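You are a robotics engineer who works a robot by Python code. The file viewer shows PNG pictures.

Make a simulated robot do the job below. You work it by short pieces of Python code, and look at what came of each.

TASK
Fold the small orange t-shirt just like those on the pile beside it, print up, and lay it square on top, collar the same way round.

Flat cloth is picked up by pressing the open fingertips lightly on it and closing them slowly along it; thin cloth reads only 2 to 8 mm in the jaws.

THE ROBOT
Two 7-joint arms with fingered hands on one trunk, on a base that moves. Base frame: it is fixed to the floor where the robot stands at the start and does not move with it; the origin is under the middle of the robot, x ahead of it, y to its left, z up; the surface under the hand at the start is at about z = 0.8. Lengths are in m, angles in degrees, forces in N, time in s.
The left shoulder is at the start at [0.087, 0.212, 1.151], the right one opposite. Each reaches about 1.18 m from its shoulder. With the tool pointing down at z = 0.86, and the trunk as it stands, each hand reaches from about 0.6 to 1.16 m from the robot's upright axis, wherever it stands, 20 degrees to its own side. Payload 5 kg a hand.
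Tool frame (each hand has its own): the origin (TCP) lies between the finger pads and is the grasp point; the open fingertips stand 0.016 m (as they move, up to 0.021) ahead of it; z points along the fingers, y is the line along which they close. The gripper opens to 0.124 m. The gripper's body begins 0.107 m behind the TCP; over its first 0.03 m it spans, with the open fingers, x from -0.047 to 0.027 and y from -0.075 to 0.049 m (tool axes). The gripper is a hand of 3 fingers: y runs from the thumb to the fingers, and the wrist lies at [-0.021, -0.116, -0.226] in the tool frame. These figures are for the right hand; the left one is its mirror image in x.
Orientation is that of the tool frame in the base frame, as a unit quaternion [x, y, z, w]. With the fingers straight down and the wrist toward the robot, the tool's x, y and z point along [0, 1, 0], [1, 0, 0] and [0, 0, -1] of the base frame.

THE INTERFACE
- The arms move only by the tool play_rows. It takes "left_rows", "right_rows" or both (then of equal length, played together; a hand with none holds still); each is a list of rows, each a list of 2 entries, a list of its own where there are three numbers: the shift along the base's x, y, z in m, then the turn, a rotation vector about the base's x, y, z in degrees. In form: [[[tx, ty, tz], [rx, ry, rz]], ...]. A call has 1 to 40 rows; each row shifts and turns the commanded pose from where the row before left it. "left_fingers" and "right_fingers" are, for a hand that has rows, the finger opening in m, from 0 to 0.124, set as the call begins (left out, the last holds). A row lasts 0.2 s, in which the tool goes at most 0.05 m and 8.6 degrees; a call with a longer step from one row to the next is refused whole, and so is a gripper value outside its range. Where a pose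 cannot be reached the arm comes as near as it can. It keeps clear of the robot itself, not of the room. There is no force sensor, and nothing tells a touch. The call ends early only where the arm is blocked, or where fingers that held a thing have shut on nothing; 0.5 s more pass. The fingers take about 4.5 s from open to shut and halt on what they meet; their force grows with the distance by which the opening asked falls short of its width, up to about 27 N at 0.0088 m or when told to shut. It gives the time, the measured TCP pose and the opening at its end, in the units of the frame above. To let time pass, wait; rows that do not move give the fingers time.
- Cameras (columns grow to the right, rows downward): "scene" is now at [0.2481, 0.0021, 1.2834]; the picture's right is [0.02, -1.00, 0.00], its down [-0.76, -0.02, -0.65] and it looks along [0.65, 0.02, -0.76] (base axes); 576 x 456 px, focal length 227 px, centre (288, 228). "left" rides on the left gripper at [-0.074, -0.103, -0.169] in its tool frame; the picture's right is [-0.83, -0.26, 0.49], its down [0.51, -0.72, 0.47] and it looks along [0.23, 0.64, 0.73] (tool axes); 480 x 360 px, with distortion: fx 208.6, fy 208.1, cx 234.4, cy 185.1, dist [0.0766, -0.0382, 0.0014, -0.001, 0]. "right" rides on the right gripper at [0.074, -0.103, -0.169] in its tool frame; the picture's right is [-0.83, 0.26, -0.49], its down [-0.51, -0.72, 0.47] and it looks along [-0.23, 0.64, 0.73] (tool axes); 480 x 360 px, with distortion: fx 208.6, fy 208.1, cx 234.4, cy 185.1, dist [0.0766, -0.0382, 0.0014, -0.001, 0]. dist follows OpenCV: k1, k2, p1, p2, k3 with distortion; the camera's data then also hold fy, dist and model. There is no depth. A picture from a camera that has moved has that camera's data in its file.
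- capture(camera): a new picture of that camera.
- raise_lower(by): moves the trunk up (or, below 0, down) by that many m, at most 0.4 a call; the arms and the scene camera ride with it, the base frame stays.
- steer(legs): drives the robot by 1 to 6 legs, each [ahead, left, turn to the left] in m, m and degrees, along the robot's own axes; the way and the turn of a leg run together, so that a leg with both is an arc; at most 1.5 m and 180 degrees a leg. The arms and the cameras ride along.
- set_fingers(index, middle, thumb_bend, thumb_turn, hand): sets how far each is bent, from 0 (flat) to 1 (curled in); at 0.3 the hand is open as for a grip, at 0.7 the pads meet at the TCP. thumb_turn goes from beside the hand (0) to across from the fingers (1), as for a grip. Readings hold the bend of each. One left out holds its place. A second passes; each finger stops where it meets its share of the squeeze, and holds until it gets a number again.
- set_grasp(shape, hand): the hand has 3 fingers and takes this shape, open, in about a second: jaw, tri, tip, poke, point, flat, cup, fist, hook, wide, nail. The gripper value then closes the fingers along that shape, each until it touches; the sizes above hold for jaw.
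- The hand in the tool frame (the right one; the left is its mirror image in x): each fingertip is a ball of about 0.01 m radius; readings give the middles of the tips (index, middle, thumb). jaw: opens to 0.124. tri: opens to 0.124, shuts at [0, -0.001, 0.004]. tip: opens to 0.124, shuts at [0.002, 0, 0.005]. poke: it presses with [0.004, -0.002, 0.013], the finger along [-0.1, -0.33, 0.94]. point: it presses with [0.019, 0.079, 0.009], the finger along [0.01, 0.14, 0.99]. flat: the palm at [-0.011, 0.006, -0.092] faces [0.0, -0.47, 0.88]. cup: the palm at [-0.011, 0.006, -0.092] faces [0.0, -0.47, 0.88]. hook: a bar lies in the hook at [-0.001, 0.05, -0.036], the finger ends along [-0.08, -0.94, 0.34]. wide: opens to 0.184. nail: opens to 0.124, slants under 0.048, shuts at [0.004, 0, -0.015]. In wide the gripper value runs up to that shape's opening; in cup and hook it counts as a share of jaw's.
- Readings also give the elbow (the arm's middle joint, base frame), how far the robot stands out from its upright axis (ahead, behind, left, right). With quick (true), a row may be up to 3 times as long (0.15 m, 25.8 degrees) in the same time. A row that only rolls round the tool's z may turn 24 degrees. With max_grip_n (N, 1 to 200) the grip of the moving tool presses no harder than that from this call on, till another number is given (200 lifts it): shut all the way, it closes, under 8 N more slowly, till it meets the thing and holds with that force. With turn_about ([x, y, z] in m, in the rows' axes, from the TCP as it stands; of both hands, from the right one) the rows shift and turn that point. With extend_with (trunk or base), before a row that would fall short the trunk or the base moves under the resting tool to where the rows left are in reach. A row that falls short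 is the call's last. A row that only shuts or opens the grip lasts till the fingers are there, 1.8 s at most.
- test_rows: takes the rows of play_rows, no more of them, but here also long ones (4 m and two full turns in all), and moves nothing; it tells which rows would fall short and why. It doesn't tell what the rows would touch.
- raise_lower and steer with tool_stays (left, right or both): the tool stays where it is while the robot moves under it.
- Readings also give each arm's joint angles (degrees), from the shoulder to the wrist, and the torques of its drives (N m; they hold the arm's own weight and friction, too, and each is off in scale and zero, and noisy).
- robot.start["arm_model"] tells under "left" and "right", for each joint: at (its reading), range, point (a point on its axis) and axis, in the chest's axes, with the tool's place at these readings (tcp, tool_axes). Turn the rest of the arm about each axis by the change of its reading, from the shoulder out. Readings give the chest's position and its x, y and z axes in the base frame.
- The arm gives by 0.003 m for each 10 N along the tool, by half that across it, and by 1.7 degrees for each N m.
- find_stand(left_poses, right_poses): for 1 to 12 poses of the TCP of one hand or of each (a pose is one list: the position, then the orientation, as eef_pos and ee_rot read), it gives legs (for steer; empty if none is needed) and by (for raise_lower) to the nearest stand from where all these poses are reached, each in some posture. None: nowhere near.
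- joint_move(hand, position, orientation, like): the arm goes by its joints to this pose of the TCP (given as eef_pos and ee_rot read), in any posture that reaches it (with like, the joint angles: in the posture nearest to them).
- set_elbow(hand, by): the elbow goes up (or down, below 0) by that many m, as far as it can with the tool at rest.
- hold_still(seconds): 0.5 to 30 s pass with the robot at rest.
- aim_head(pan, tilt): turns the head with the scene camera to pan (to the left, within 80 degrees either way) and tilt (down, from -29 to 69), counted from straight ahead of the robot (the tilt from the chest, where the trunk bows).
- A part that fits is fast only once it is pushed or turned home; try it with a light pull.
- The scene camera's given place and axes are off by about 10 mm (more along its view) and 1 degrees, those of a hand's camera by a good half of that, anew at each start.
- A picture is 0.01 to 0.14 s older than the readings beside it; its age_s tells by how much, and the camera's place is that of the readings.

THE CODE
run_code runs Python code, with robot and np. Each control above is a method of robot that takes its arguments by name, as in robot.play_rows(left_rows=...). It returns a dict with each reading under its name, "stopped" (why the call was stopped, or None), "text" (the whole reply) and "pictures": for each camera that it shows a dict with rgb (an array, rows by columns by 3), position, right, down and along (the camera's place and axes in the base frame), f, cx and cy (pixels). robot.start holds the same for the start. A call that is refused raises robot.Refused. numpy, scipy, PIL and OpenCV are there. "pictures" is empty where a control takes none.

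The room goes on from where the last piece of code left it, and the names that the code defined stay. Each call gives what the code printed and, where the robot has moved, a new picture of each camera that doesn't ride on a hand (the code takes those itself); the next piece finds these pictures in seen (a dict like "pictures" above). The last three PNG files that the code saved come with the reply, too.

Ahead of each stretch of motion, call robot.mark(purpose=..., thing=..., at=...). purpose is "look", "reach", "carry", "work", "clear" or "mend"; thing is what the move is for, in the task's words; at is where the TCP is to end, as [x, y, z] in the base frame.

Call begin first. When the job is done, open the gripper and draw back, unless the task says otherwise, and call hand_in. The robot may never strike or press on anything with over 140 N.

Request:
begin()

```text
The code runs in /workdir/runs/start0.
clock: 0.0
left_eef_pos: [0.7993, 0.0136, 1.0257]
left_ee_rot: [0.708, 0.706, -0.001, -0.001]
left_width: 0.1237
left_shape: jaw
left_bend: [0.3, 0.3, 0.3, 0.97]
left_fingertips: [[-0.0089, 0.0708, 0.0044], [0.0156, 0.0723, 0.0046], [-0.0001, -0.0718, 0.0025]]
left_joint angles: [89.5, 7.8, -29.8, 102.8, 18.1, -115.5, 34.3]
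left_joint torques: [41.14, -2.97, 7.43, 8.35, -0.14, 1.15, -0.08]
left_elbow: [0.5021, 0.259, 0.916]
right_eef_pos: [0.6705, -0.2306, 1.0258]
right_ee_rot: [0.709, 0.705, -0.001, 0.004]
right_width: 0.1237
right_shape: jaw
right_bend: [0.3, 0.3, 0.3, 0.97]
right_fingertips: [[0.0092, 0.0708, 0.0041], [-0.0156, 0.0727, 0.0053], [0.0003, -0.0717, 0.0017]]
right_joint angles: [94.6, 54.1, -41.4, 126.6, -123.1, 100.5, -126.3]
right_joint torques: [29.05, 7.89, 13.13, 3.18, -1.01, -0.99, 0.13]
right_elbow: [0.364, -0.5859, 1.033]
trunk travel left (down, up): [-0.344, 0.22]
robot x, y, heading: [0.0007, -0.0001, -0.2]
stands out: [0.9, 0.29, 0.34, 0.68]
chest position: [0.0705, 0.0001, 1.1623]
chest axes: [[0.84, 0.0, -0.5427], [0.0, 1.0, 0.0], [0.5427, 0.0, 0.84]]
head pan, tilt: [1.4, 49.3]
at 0 s; pictures: scene
```

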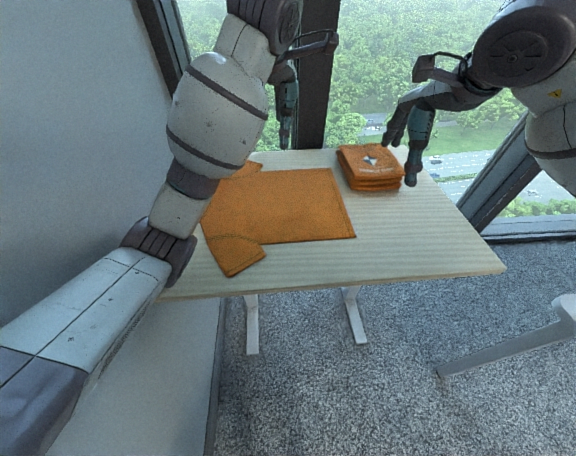

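```python
from PIL import Image
import json
print(robot.start.keys())
print(robot.start['arm_model'])
P={}
for c in ['scene','left','right']:
    r=robot.capture(camera=c)
    p=r['pictures'][c]; P[c]=p
    print(c,{k:v for k,v in p.items() if k!='rgb'})
    im=Image.fromarray(p['rgb']); im.resize((im.width*2,im.height*2),Image.LANCZOS).save(f'{c}0.png')
```

```text
dict_keys(['stopped', 'text', 'clock', 'left_eef_pos', 'left_ee_rot', 'left_width', 'left_shape', 'left_bend', 'left_fingertips', 'left_joint angles', 'left_joint torques', 'left_elbow', 'right_eef_pos', 'right_ee_rot', 'right_width', 'right_shape', 'right_bend', 'right_fingertips', 'right_joint angles', 'right_joint torques', 'right_elbow', 'trunk travel left (down, up)', 'robot x, y, heading', 'stands out', 'chest position', 'chest axes', 'head pan, tilt', 'pictures', 'arm_model'])
{'left': {'at': [89.51, 7.85, -29.77, 102.83, 18.08, -115.54, 34.34], 'range': [[-66.0, 170.0], [-23.0, 147.0], [-147.0, 147.0], [2.0, 144.0], [-164.0, 164.0], [-115.0, 115.0], [-172.0, 172.0]], 'point': [[0.02, 0.1279, 0.0], [0.02, 0.2117, 0.0], [0.1622, 0.2313, -0.0012], [0.4966, 0.2594, 0.0271], [0.5112, 0.1882, 0.1535], [0.4671, 0.035, 0.408], [0.5187, 0.035, 0.3889]], 'axis': [[0.0, -1.0, 0.0], [0.0086, 0.0, 1.0], [-0.9906, -0.1365, 0.0085], [0.1142, -0.8599, -0.4976], [0.1467, 0.51, -0.8476], [-0.1964, -0.8248, -0.5302], [-0.938, 0.0005, 0.3467]], 'slides': [False, False, False, False, False, False, False], 'tcp': [0.6864, 0.0136, 0.2808], 'tool_axes': [[0.001, 1.0, 0.0014], [0.8414, -0.0016, 0.5405], [0.5405, 0.0006, -0.8414]]}, 'right': {'at': [94.56, 54.15, -41.4, 126.62, -123.1, 100.49, -126.26], 'range': [[-66.0, 170.0], [-23.0, 147.0], [-147.0, 147.0], [2.0, 144.0], [-164.0, 164.0], [-115.0, 115.0], [-172.0, 172.0]],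 'point': [[0.02, -0.128, 0.0], [0.02, -0.2117, 0.0], [0.1038, -0.3281, 0.0067], [0.3164, -0.5856, 0.0507], [0.348, -0.4884, 0.1547], [0.3578, -0.2498, 0.3368], [0.4095, -0.2503, 0.3181]], 'axis': [[0.0, -1.0, 0.0], [0.0796, 0.0, -0.9968], [0.5838, -0.8105, 0.0466], [-0.6587, -0.4393, 0.6109], [0.0327, 0.7944, 0.6065], [-0.27, 0.5913, -0.7599], [0.9403, -0.008, -0.3403]], 'slides': [False, False, False, False, False, False, False], 'tcp': [0.5781, -0.2305, 0.2111], 'tool_axes': [[0.0075, 1.0, -0.0029], [0.8377, -0.0047, 0.5462], [0.5461, -0.0065, -0.8377]]}}
scene {'position': array([0.2481, 0.0021, 1.2834]), 'right': array([ 0.0241, -0.9997,  0.    ]), 'down': array([-0.7585, -0.0183, -0.6514]), 'along': array([ 0.6513,  0.0157, -0.7587]), 'f': 227.3, 'cx': 288.0, 'cy': 228.0, 'age_s': 0.037}
left {'position': array([ 0.6962, -0.0604,  1.194 ]), 'right': array([-0.2651, -0.8293, -0.4919]), 'down': array([-0.721 ,  0.5093, -0.47  ]), 'along': array([ 0.6402,  0.23  , -0.733 ]), 'f': 208.6, 'cx': 234.4, 'cy': 185.1, 'fy': 208.1, 'dist': array([ 0.0766, -0.0382,  0.0014, -0.001 ,  0.    ]), 'model': 'radial', 'age_s': 0.046}
right {'position': array([ 0.567 , -0.1555,  1.194 ]), 'right': array([ 0.2545, -0.8282,  0.4993]), 'down': array([-0.7222, -0.5062, -0.4715]), 'along': array([ 0.6432, -0.2406, -0.7269]), 'f': 208.6, 'cx': 234.4, 'cy': 185.1, 'fy': 208.1, 'dist': array([ 0.0766, -0.0382,  0.0014, -0.001 ,  0.    ]), 'model': 'radial', 'age_s': 0.031}
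at 0 s; pictures: scene0.png, left0.png, right0.png
```

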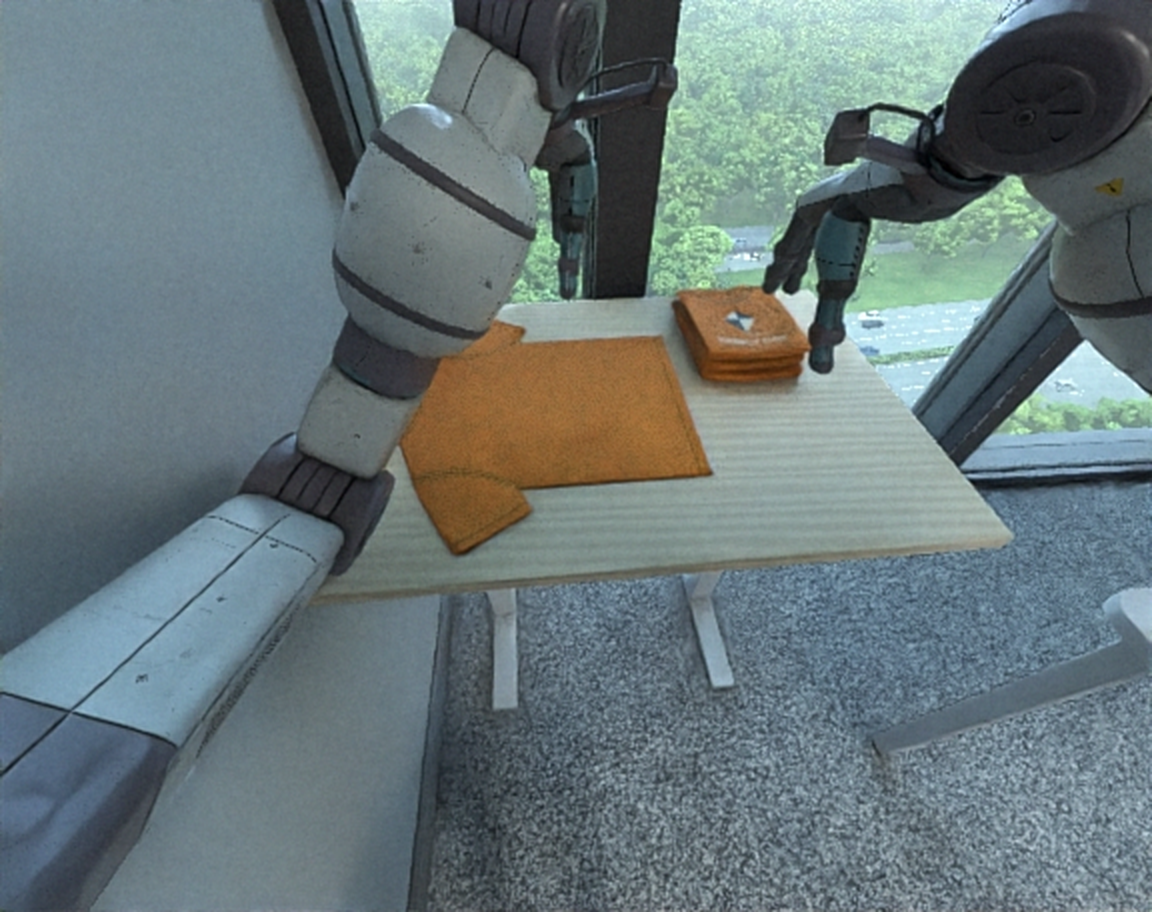

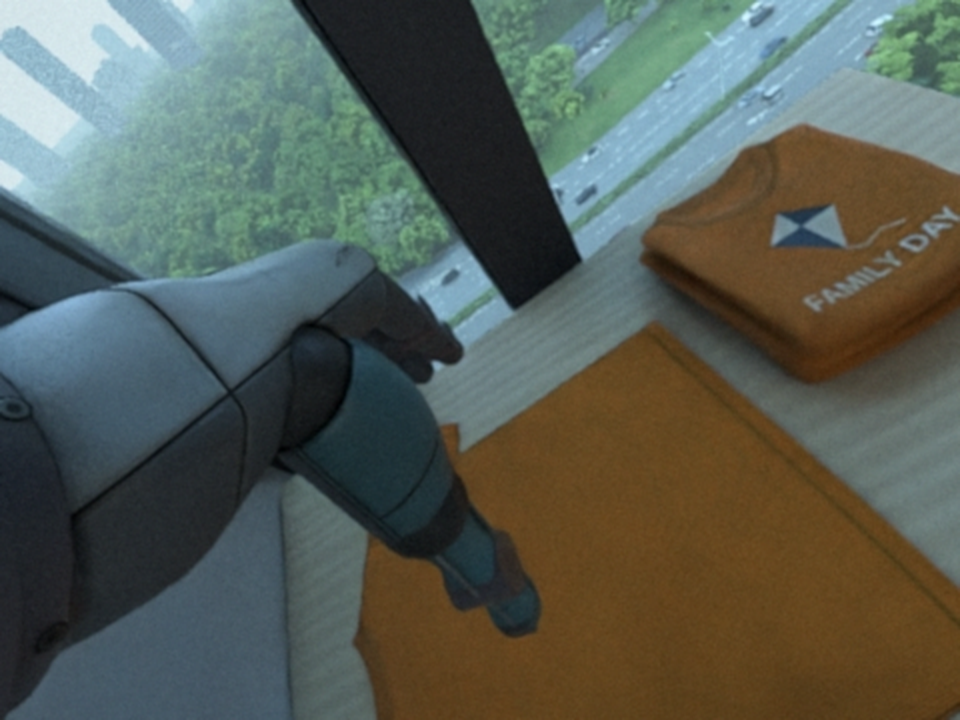

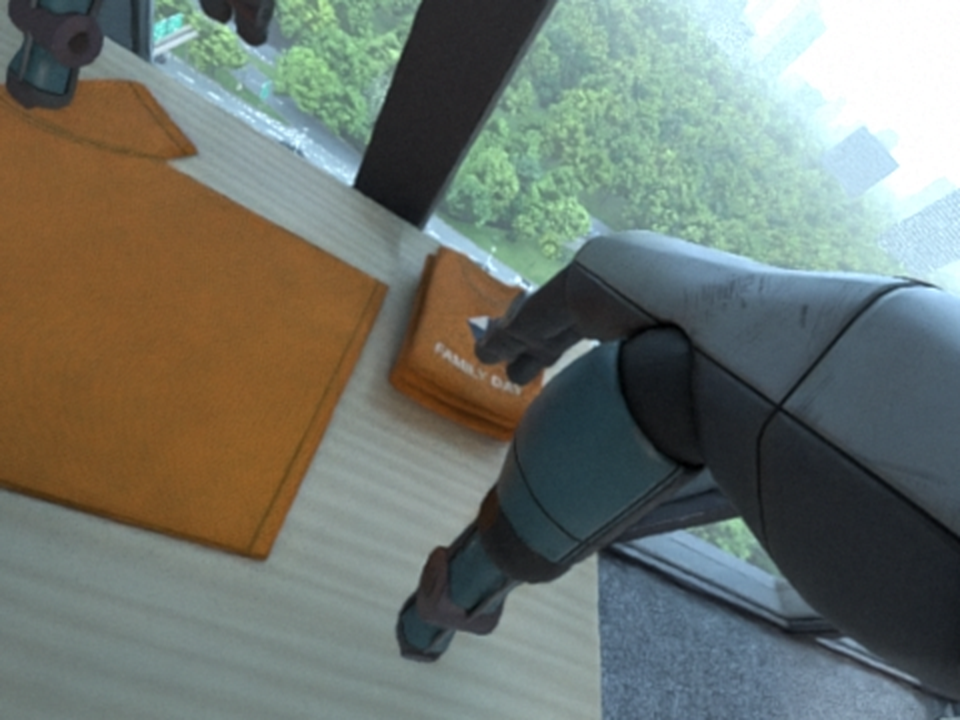

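```python
import cv2
from scipy.spatial.transform import Rotation as R
def proj(p,X):
    X=np.asarray(X,float); d=X-p['position']
    x=d@p['right']; y=d@p['down']; z=d@p['along']
    a=x/z;b=y/z
    if 'dist' in p and p['dist'] is not None:
        k1,k2,p1,p2,k3=p['dist']; r2=a*a+b*b
        f=1+k1*r2+k2*r2**2+k3*r2**3
        a2=a*f+2*p1*a*b+p2*(r2+2*a*a); b2=b*f+p1*(r2+2*b*b)+2*p2*a*b
        bad=r2>2.6
        a=np.where(bad,1e3,a2);b=np.where(bad,1e3,b2)
    u=p['f']*a+p['cx']; v=p.get('fy',p['f'])*b+p['cy']
    u=np.where(z>0,u,-1e4)
    return np.stack([u,v],-1)
def ray(p,u,v):
    if 'dist' in p and p['dist'] is not None:
        K=np.array([[p['f'],0,p['cx']],[0,p['fy'],p['cy']],[0,0,1]])
        a,b=cv2.undistortPointsIter(np.array([[[u,v]]],float),K,np.array(p['dist']),None,None,(3,100,1e-9))[0,0]
    else: a=(u-p['cx'])/p['f']; b=(v-p['cy'])/p['f']
    d=a*p['right']+b*p['down']+p['along']; return d/np.linalg.norm(d)
def bp(p,u,v,z=0.8):
    d=ray(p,u,v); return p['position']+d*(z-p['position'][2])/d[2]
def tri(obs):
    A=np.zeros((3,3));b=np.zeros(3)
    for p,u,v in obs:
        d=ray(p,u,v);M=np.eye(3)-np.outer(d,d);A+=M;b+=M@p['position']
    X=np.linalg.solve(A,b)
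    return X,[np.round(proj(p,X)-[u,v],1) for p,u,v in obs]
def top(p,z=0.8,xr=(0.45,1.25),yr=(-0.6,0.5),s=1000,grid=True,gain=1.0):
    xs=np.arange(xr[1],xr[0],-1/s); ys=np.arange(yr[1],yr[0],-1/s)
    X=np.stack(list(np.meshgrid(xs,ys,indexing='ij'))+[np.full((len(xs),len(ys)),z)],-1)
    uv=proj(p,X).astype(np.float32)
    im=cv2.remap(p['rgb'],uv[...,0]-0.5*0,uv[...,1]-0.5*0,cv2.INTER_CUBIC)
    im=np.clip(im*gain,0,255).astype(np.uint8)
    if grid:
        st=0.1 if s<1500 else 0.05
        o=im.copy()
        for x in np.arange(np.ceil(xr[0]/st)*st,xr[1],st):
            r=int(round((xr[1]-x)*s)); cv2.line(o,(0,r),(o.shape[1],r),(0,255,255),1); cv2.putText(im,f'{x:.2f}',(2,r-2),0,0.45,(255,255,0),1); cv2.putText(o,f'{x:.2f}',(2,r-2),0,0.45,(255,255,0),1)
        for y in np.arange(np.ceil(yr[0]/st)*st,yr[1],st):
            c=int(round((yr[1]-y)*s)); cv2.line(o,(c,0),(c,o.shape[0]),(0,255,255),1); cv2.putText(im,f'{y:.2f}',(c+2,12),0,0.45,(255,255,0),1); cv2.putText(o,f'{y:.2f}',(c+2,12),0,0.45,(255,255,0),1)
        im=cv2.addWeighted(im,0.7,o,0.3,0)
    return im
def sv(im,n): Image.fromarray(im).save(n)
def crop(p,u0,v0,u1,v1,k=6,gain=1.0):
    im=np.clip(p['rgb'][v0:v1,u0:u1]*gain,0,255).astype(np.uint8); return cv2.resize(im,None,fx=k,fy=k,interpolation=cv2.INTER_CUBIC)
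for c in P: sv(top(P[c],gain=1.0 if c=='scene' else 1.5),f'top_{c}.png')
```

```text
at 0 s; pictures: top_scene.png, top_left.png, top_right.png
```

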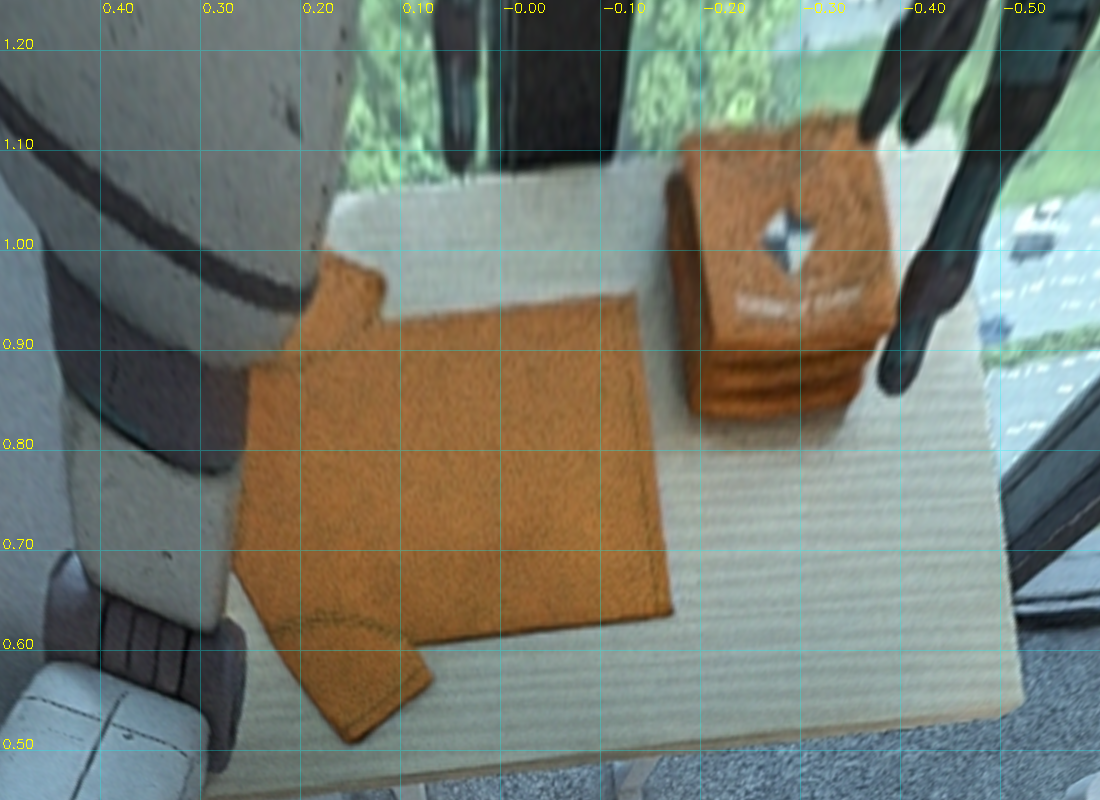

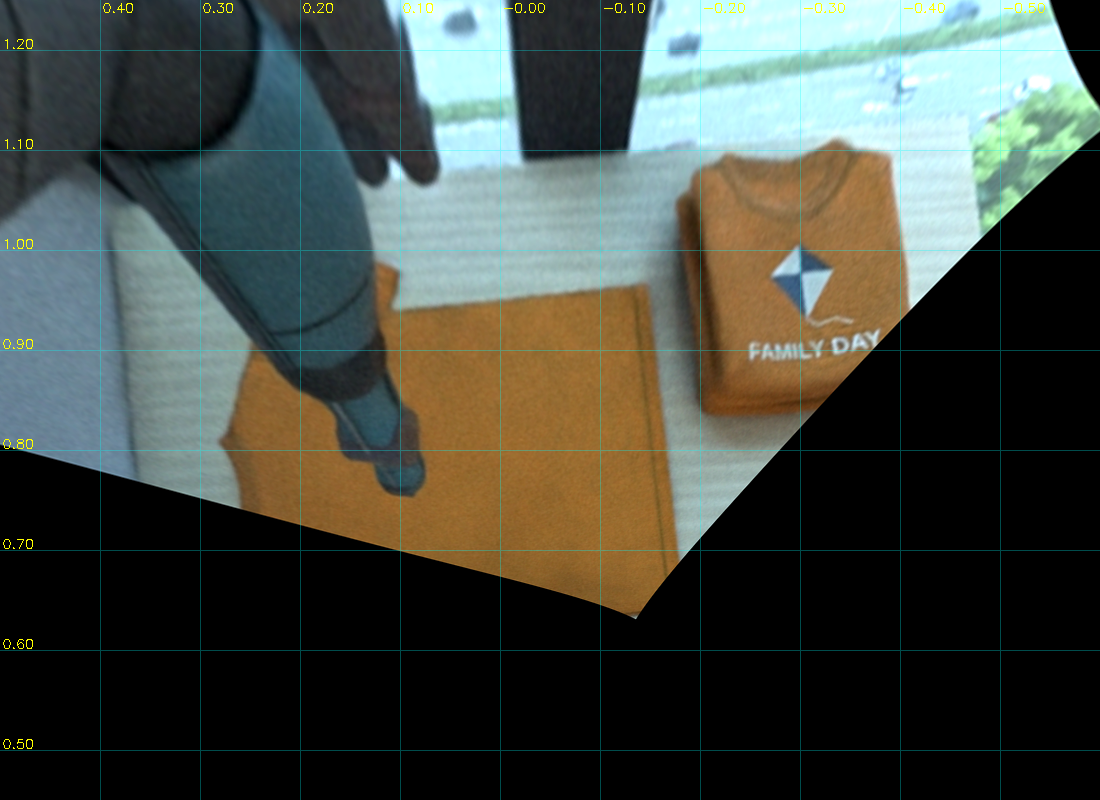

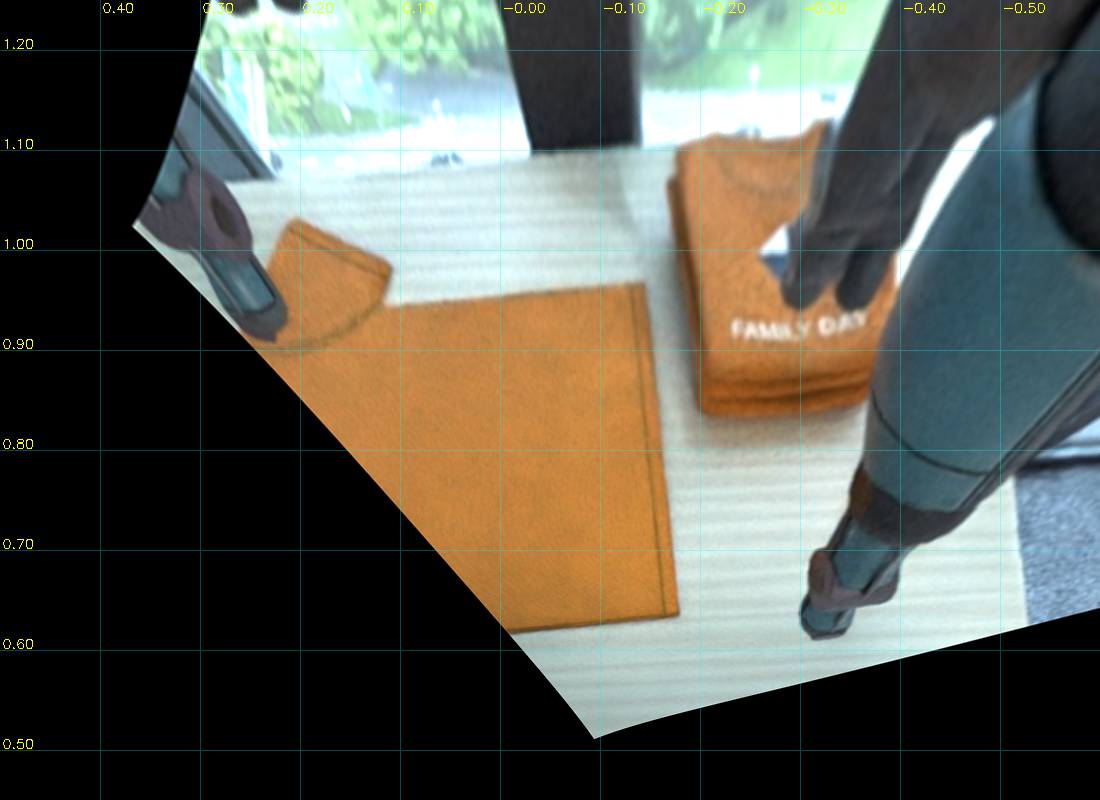

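```python
sv(crop(P['scene'],325,130,425,205,10,1.2),'a.png')
sv(crop(P['left'],300,40,480,210,6,2.0),'b.png')
sv(crop(P['right'],170,105,290,235,8,1.6),'c.png')
```

```text
at 0 s; pictures: a.png, b.png, c.png
```

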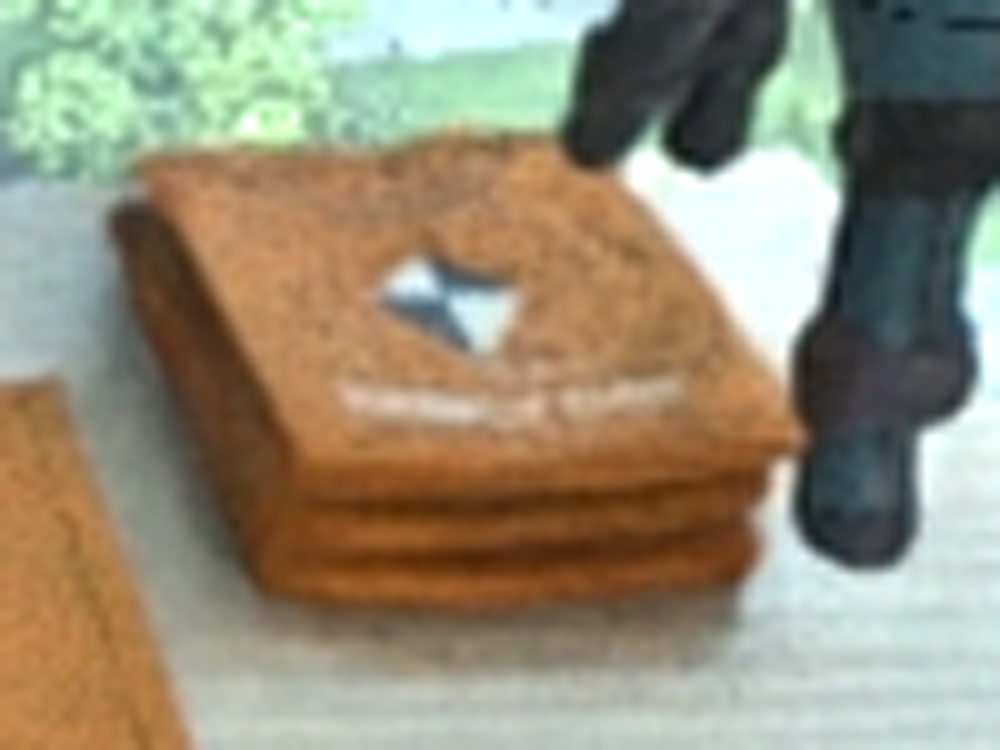

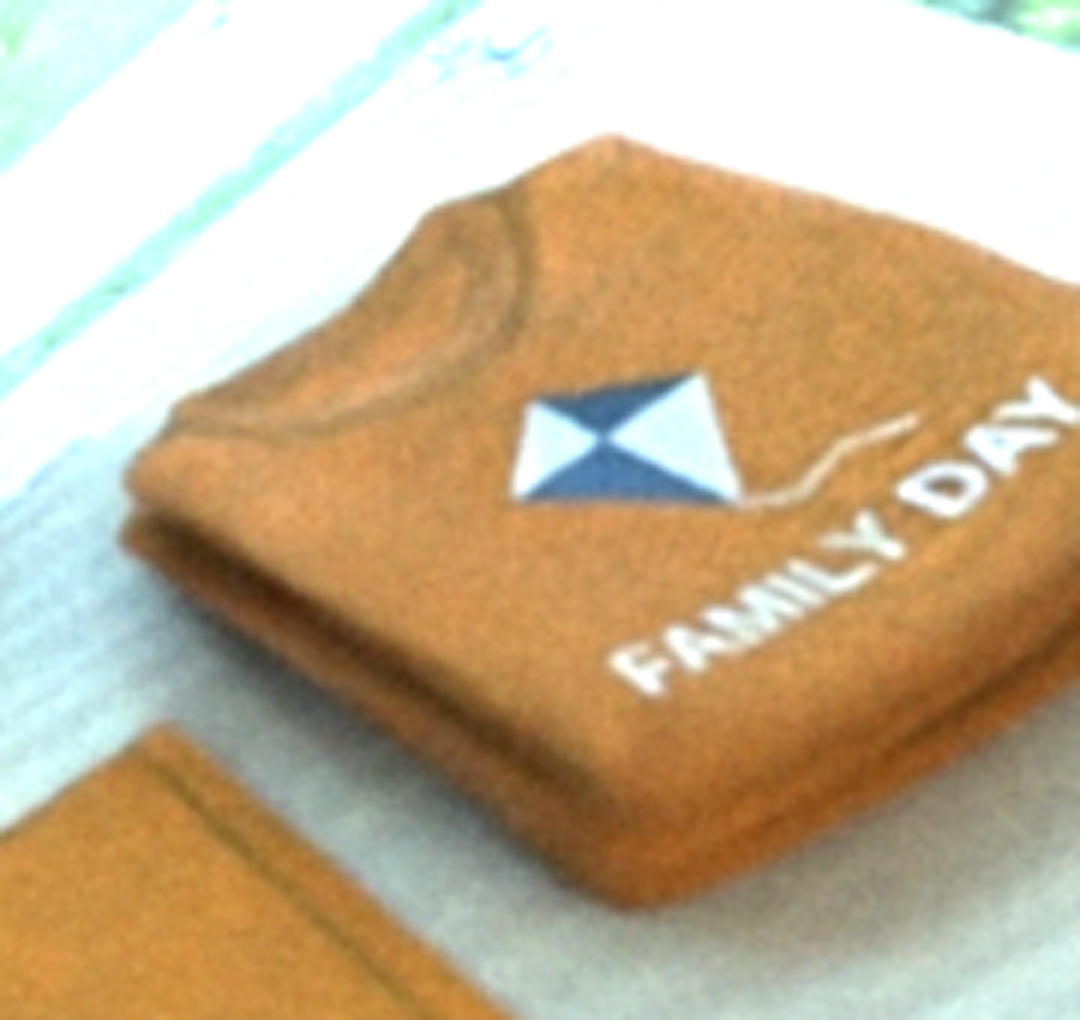

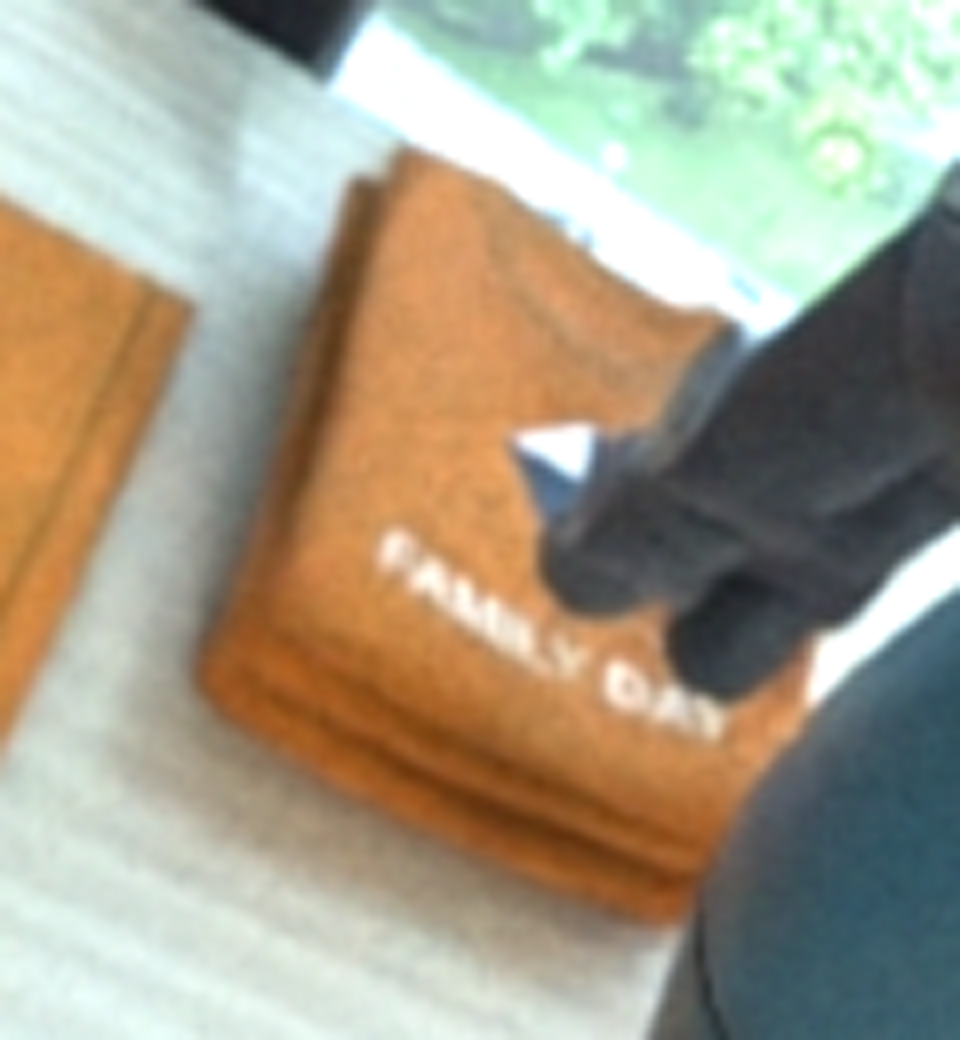

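```python
S,L,Rr=P['scene'],P['left'],P['right']
print('hem far',tri([(S,331.2,168.2),(L,326.7,160.8),(Rr,194.1,143.75)]), tri([(L,326.7,160.8),(Rr,194.1,143.75)]))
print('kiteL',tri([(S,362.8,159.8),(L,385.3,123),(Rr,233.75,159.6)]),tri([(L,385.3,123),(Rr,233.75,159.6)]))
print('F',tri([(L,401.7,150),(Rr,218.5,171.3)]))
print('pile FL',tri([(S,338.5,146.5),(L,320.8,120),(Rr,220,123.75)]))
print('hem near',tri([(S,356,237.2),(Rr,133.5,280)]))
print('armpit far',tri([(L,230,227),(Rr,83,80.5)]))
print('sleeve far',tri([(S,263,164.5),(L,229,211.5),(Rr,99,77)]))
for c in P: sv(top(P[c],z=0.855,xr=(0.75,1.12),yr=(-0.45,-0.1),s=2000,gain=1.0 if c=='scene' else 1.6),f'top_{c}.png')
```

```text
hem far (array([ 0.97538539, -0.14496763,  0.78594361]), [array([ 0.9, -0.4]), array([-1.6,  0.2]), array([-0.6,  0.8])]) (array([ 0.96445455, -0.14512773,  0.80011345]), [array([ 0.1, -0.2]), array([-0.2,  0. ])])
kiteL (array([ 0.9447115 , -0.24449531,  0.84339617]), [array([ 1.6, -0.6]), array([-2.1,  0.3]), array([-1.5,  0.5])]) (array([ 0.938928  , -0.24429735,  0.85109542]), [array([ 0.3, -0.9]), array([-0.6,  0.2])])
F (array([ 0.87456147, -0.22155363,  0.85830888]), [array([-0.1,  0.2]), array([ 0.1, -0. ])])
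pile FL (array([ 1.03604643, -0.17405436,  0.84071927]), [array([ 1.9, -0.7]), array([-2.8,  1. ]), array([-1.1,  0.9])])
hem near (array([ 0.63799986, -0.17815244,  0.79391978]), [array([1.2, 0.4]), array([-1.3, -1.7])])
armpit far (array([0.9203113 , 0.09691216, 0.82784588]), [array([-0.2,  0.4]), array([0.5, 0.1])])
sleeve far (array([0.9903021 , 0.11114984, 0.78690386]), [array([ 1. , -0.2]), array([-2.5,  0. ]), array([-0. ,  2.2])])
at 0 s; pictures: top_scene.png, top_left.png, top_right.png
```

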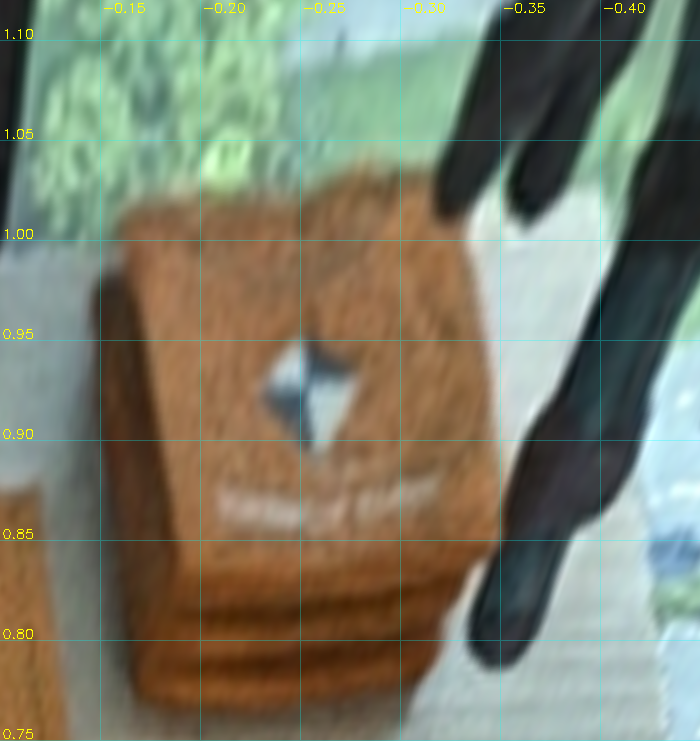

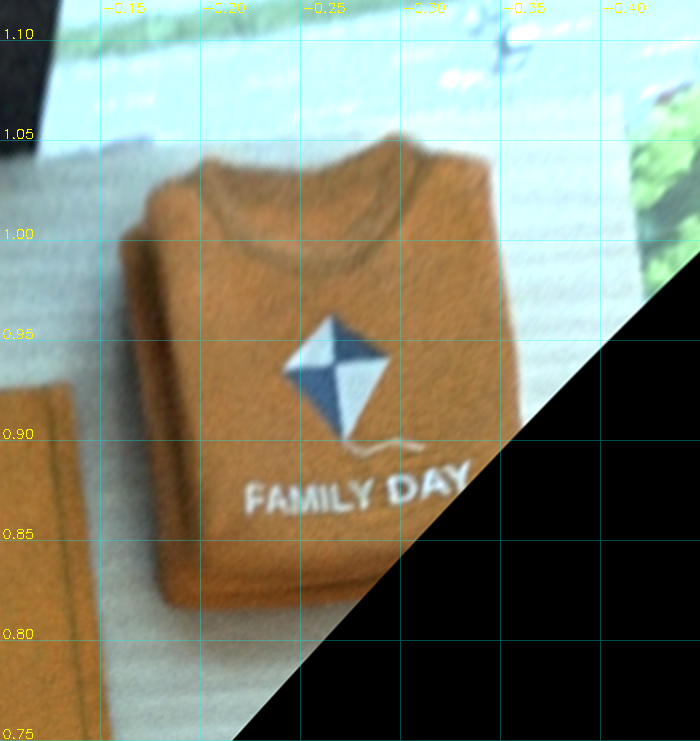

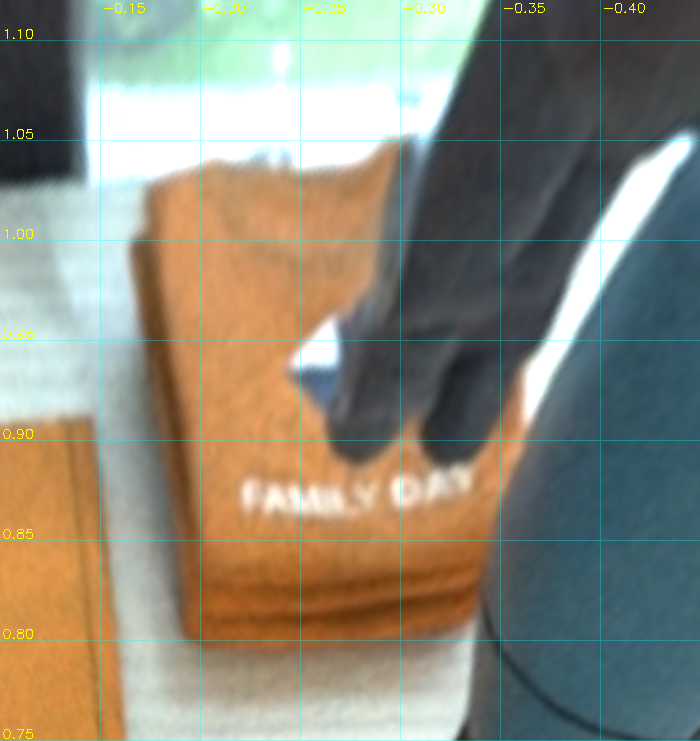

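```python
for u,v in [(441,600),(425,760),(410,905),(455,600),(430,900)]:
    print('floor',bp(S,u/2,v/2,0.0), bp(S,u/2,v/2,0.08))
for u,v in [(315,598),(1012,538),(810,292),(600,298)]:
    print('table',bp(S,u/2,v/2,0.8))
for u,v in [(283,500),(290,700)]:
    print('tableL',bp(L,u/2,v/2,0.8))
# wall far edge
for u,v in [(268,0),(342,195)]:
    d=ray(S,u/2,v/2); print('wall edge az',np.degrees(np.arctan2(d[1],d[0])))
sv(crop(S,0,0,300,456,3,1.5),'a.png')
sv(top(S,z=0.0,xr=(-0.2,1.8),yr=(-1.2,1.0),s=450,gain=1.3),'b.png')
```

```text
floor [0.78521682 0.41008316 0.        ] [0.75173596 0.38465177 0.08      ]
floor [0.394322   0.36265318 0.        ] [0.38520734 0.3401783  0.08      ]
floor [0.15047106 0.33407446 0.        ] [0.1565567  0.31338102 0.08      ]
floor [0.78620386 0.36913961 0.        ] [0.75266147 0.3462604  0.08      ]
floor [0.15862072 0.29549915 0.        ] [0.16419836 0.27721029 0.08      ]
table [0.44933132 0.2954754  0.8       ]
table [ 0.54469305 -0.52002925  0.8       ]
table [ 1.11330352 -0.45229699  0.8       ]
table [ 1.08012774 -0.0257956   0.8       ]
tableL [1.01509867 0.38436244 0.8       ]
tableL [0.78496991 0.36508704 0.8       ]
wall edge az 27.005613150795956
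wall edge az 26.718595151348175
at 0 s; pictures: a.png, b.png
```

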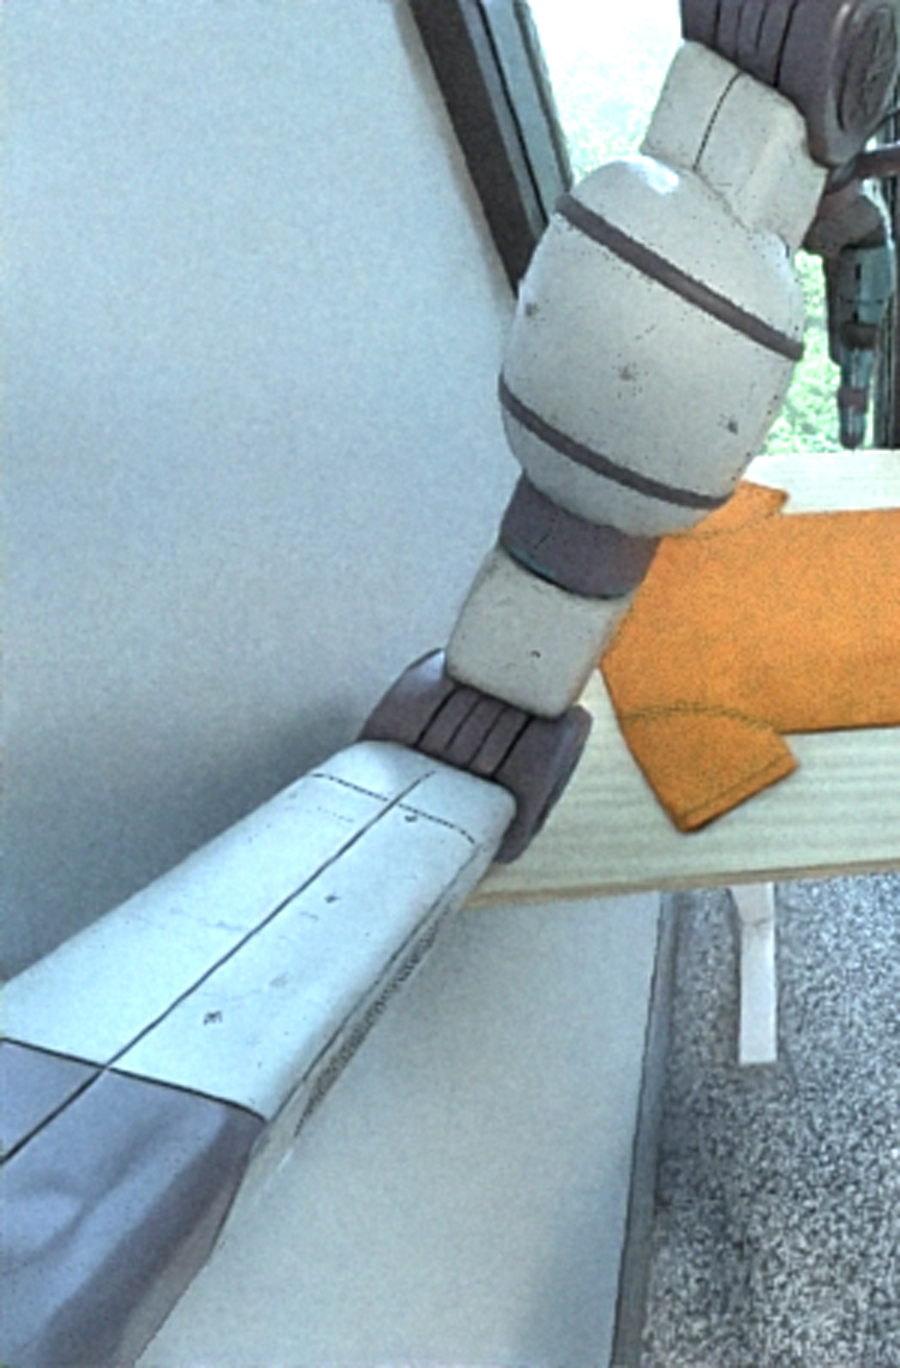

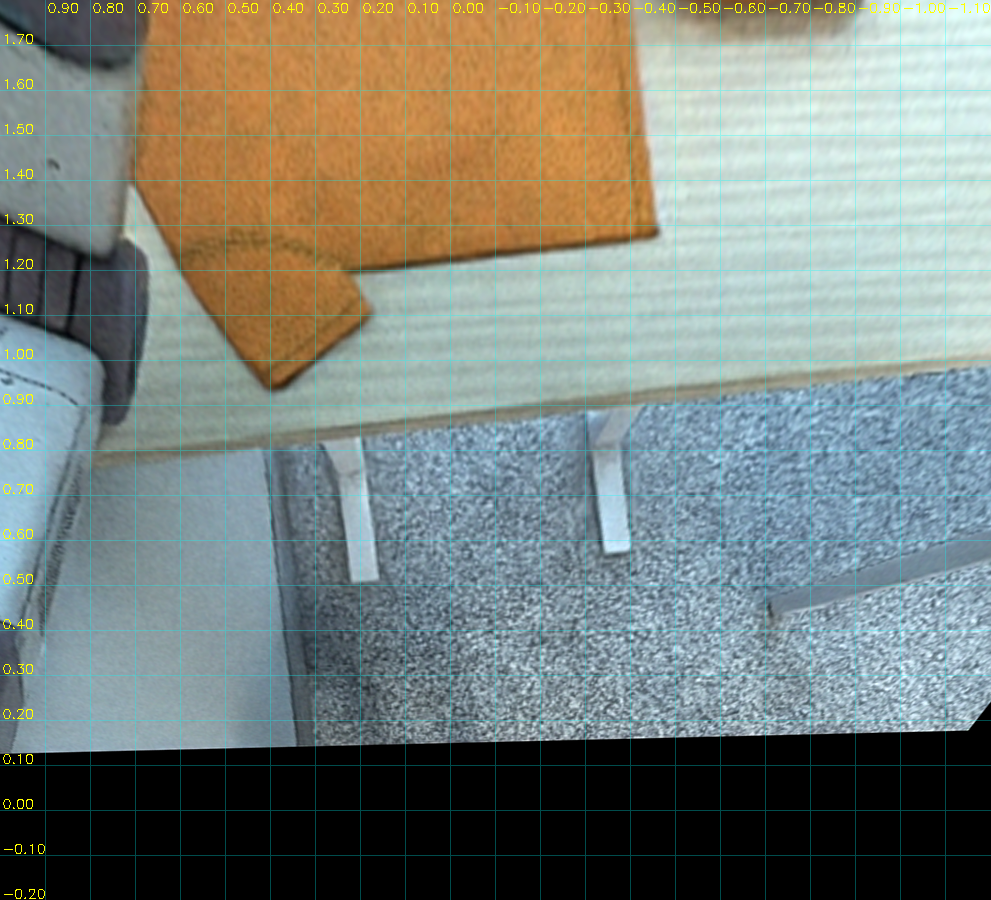

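```python
AM=robot.start['arm_model']
def fk(side,q,cp,ca):
    m=AM[side]; Rm=np.eye(3); t=np.zeros(3); pts=[]; axs=[]
    for i in range(7):
        p=np.array(m['point'][i]); a=np.array(m['axis'][i]); a=a/np.linalg.norm(a)
        pts.append(Rm@p+t); axs.append(Rm@a)
        Ri=R.from_rotvec(a*np.radians(q[i]-m['at'][i])).as_matrix()
        t=Rm@(p-Ri@p)+t; Rm=Rm@Ri
    tcp=Rm@np.array(m['tcp'])+t; T=Rm@np.array(m['tool_axes']).T
    C=np.array(ca).T
    return C@tcp+cp, C@T, np.array(pts)@C.T+cp, np.array(axs)@C.T
st=robot.start
for s in ['left','right']:
    o=fk(s,st[s+'_joint angles'],np.array(st['chest position']),st['chest axes']); print(np.round(o[0],3),np.round(o[1],2),np.round(o[2],3))
r=robot.test_rows(left_rows=[[[-0.26,0.13,-0.1],[0,0,0]],[[0,0,-0.11],[0,0,0]]]); print(r)
r=robot.test_rows(left_rows=[[[0.2,0.17,-0.1],[0,0,0]],[[0,0,-0.11],[0,0,0]]]); print(r)
q0=[0.7071,0.7071,0,0]
print(robot.find_stand(left_poses=[[0.53,0.15,0.815]+q0,[1.01,0.19,0.815]+q0],right_poses=[[0.65,-0.16,0.815]+q0,[0.95,-0.13,0.815]+q0]))
```

```text
[0.799 0.013 1.025] [[ 0.  1. -0.]
 [ 1. -0.  0.]
 [ 0. -0. -1.]] [[0.087 0.128 1.151]
 [0.087 0.212 1.151]
 [0.206 0.231 1.073]
 [0.502 0.259 0.915]
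 [0.583 0.188 1.014]
 [0.684 0.035 1.251]
 [0.717 0.034 1.207]]
[ 0.671 -0.23   1.026] [[ 0.    1.    0.  ]
 [ 1.   -0.   -0.01]
 [-0.01  0.   -1.  ]] [[ 0.087 -0.128  1.151]
 [ 0.087 -0.212  1.151]
 [ 0.161 -0.328  1.112]
 [ 0.364 -0.585  1.033]
 [ 0.447 -0.488  1.104]
 [ 0.554 -0.249  1.251]
 [ 0.587 -0.25   1.208]]
{'stopped': None, 'text': 'left hand would fall short: row 1, 2 (row 1: joint 4 at its end (1 is at the shoulder); short by 0.016 m and 0.0 degrees; another posture of the arm reaches the last pose; with extend_with the robot looks for a place from which the rows are in reach)\nleft fingertips at the last pose, as now bent (base frame): [[0.61, 0.135, 0.812], [0.611, 0.16, 0.811], [0.467, 0.144, 0.814]]', 'left hand would fall short': 'row 1, 2 (row 1: joint 4 at its end (1 is at the shoulder); short by 0.016 m and 0.0 degrees; another posture of the arm reaches the last pose; with extend_with the robot looks for a place from which the rows are in reach)', 'left fingertips at the last pose, as now bent (base frame)': [[0.61, 0.135, 0.812], [0.611, 0.16, 0.811], [0.467, 0.144, 0.814]], 'pictures': {}}
{'stopped': None, 'text': 'every row is in reach\nleft fingertips at the last pose, as now bent (base frame): [[1.07, 0.175, 0.812], [1.071, 0.2, 0.811], [0.927, 0.184, 0.814]]', 'every row is in reach': '', 'left fingertips at the last pose, as now bent (base frame)': [[1.07, 0.175, 0.812], [1.071, 0.2, 0.811], [0.927, 0.184, 0.814]], 'pictures': {}}
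{'stopped': None, 'text': 'legs: [[0.225, 0.0, 0.0]]\nby: 0.2', 'legs': [[0.225, 0.0, 0.0]], 'by': 0.2, 'pictures': {}}
at 0 s; pictures: scene
```

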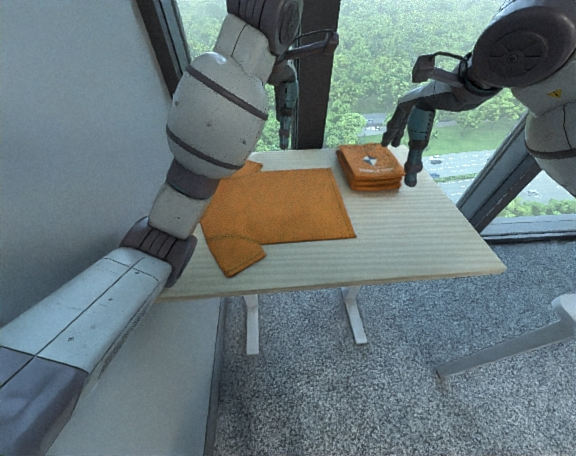

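```python
robot.mark(purpose='look',thing='free floor to the right of the robot',at=[0.67,-0.23,1.026])
r=robot.aim_head(pan=-70,tilt=45)
print(r['text'])
p=robot.capture(camera='scene')['pictures']['scene']; P['sr']=p
sv(crop(p,0,0,576,456,2,1.2),'a.png')
sv(top(p,z=0.0,xr=(-1.0,1.2),yr=(-1.8,0.4),s=450,gain=1.3),'b.png')
```

```text
clock: 1.8
left_eef_pos: [0.7993, 0.0136, 1.0257]
left_ee_rot: [0.708, 0.706, -0.001, -0.001]
left_width: 0.1237
left_shape: jaw
left_bend: [0.3, 0.3, 0.3, 0.97]
left_fingertips: [[-0.0089, 0.0708, 0.0044], [0.0156, 0.0723, 0.0046], [-0.0001, -0.0718, 0.0025]]
left_joint angles: [89.5, 7.8, -29.8, 102.8, 18.1, -115.5, 34.3]
left_joint torques: [41.52, -2.68, 7.93, 8.56, 0.15, 1.09, -0.14]
left_elbow: [0.5021, 0.259, 0.916]
right_eef_pos: [0.6705, -0.2306, 1.0258]
right_ee_rot: [0.709, 0.705, -0.001, 0.004]
right_width: 0.1237
right_shape: jaw
right_bend: [0.3, 0.3, 0.3, 0.97]
right_fingertips: [[0.0092, 0.0708, 0.0041], [-0.0156, 0.0727, 0.0053], [0.0003, -0.0717, 0.0017]]
right_joint angles: [94.6, 54.1, -41.4, 126.6, -123.1, 100.5, -126.3]
right_joint torques: [28.97, 7.95, 12.96, 3.15, -0.96, -0.97, 0.14]
right_elbow: [0.364, -0.5859, 1.033]
trunk travel left (down, up): [-0.344, 0.22]
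robot x, y, heading: [0.0007, -0.0001, -0.2]
stands out: [0.9, 0.29, 0.34, 0.68]
chest position: [0.0705, 0.0001, 1.1623]
chest axes: [[0.84, 0.0, -0.5427], [0.0, 1.0, 0.0], [0.5427, 0.0, 0.84]]
head pan, tilt: [-69.9, 45.0]
at 2 s; pictures: scene, a.png, b.png
```

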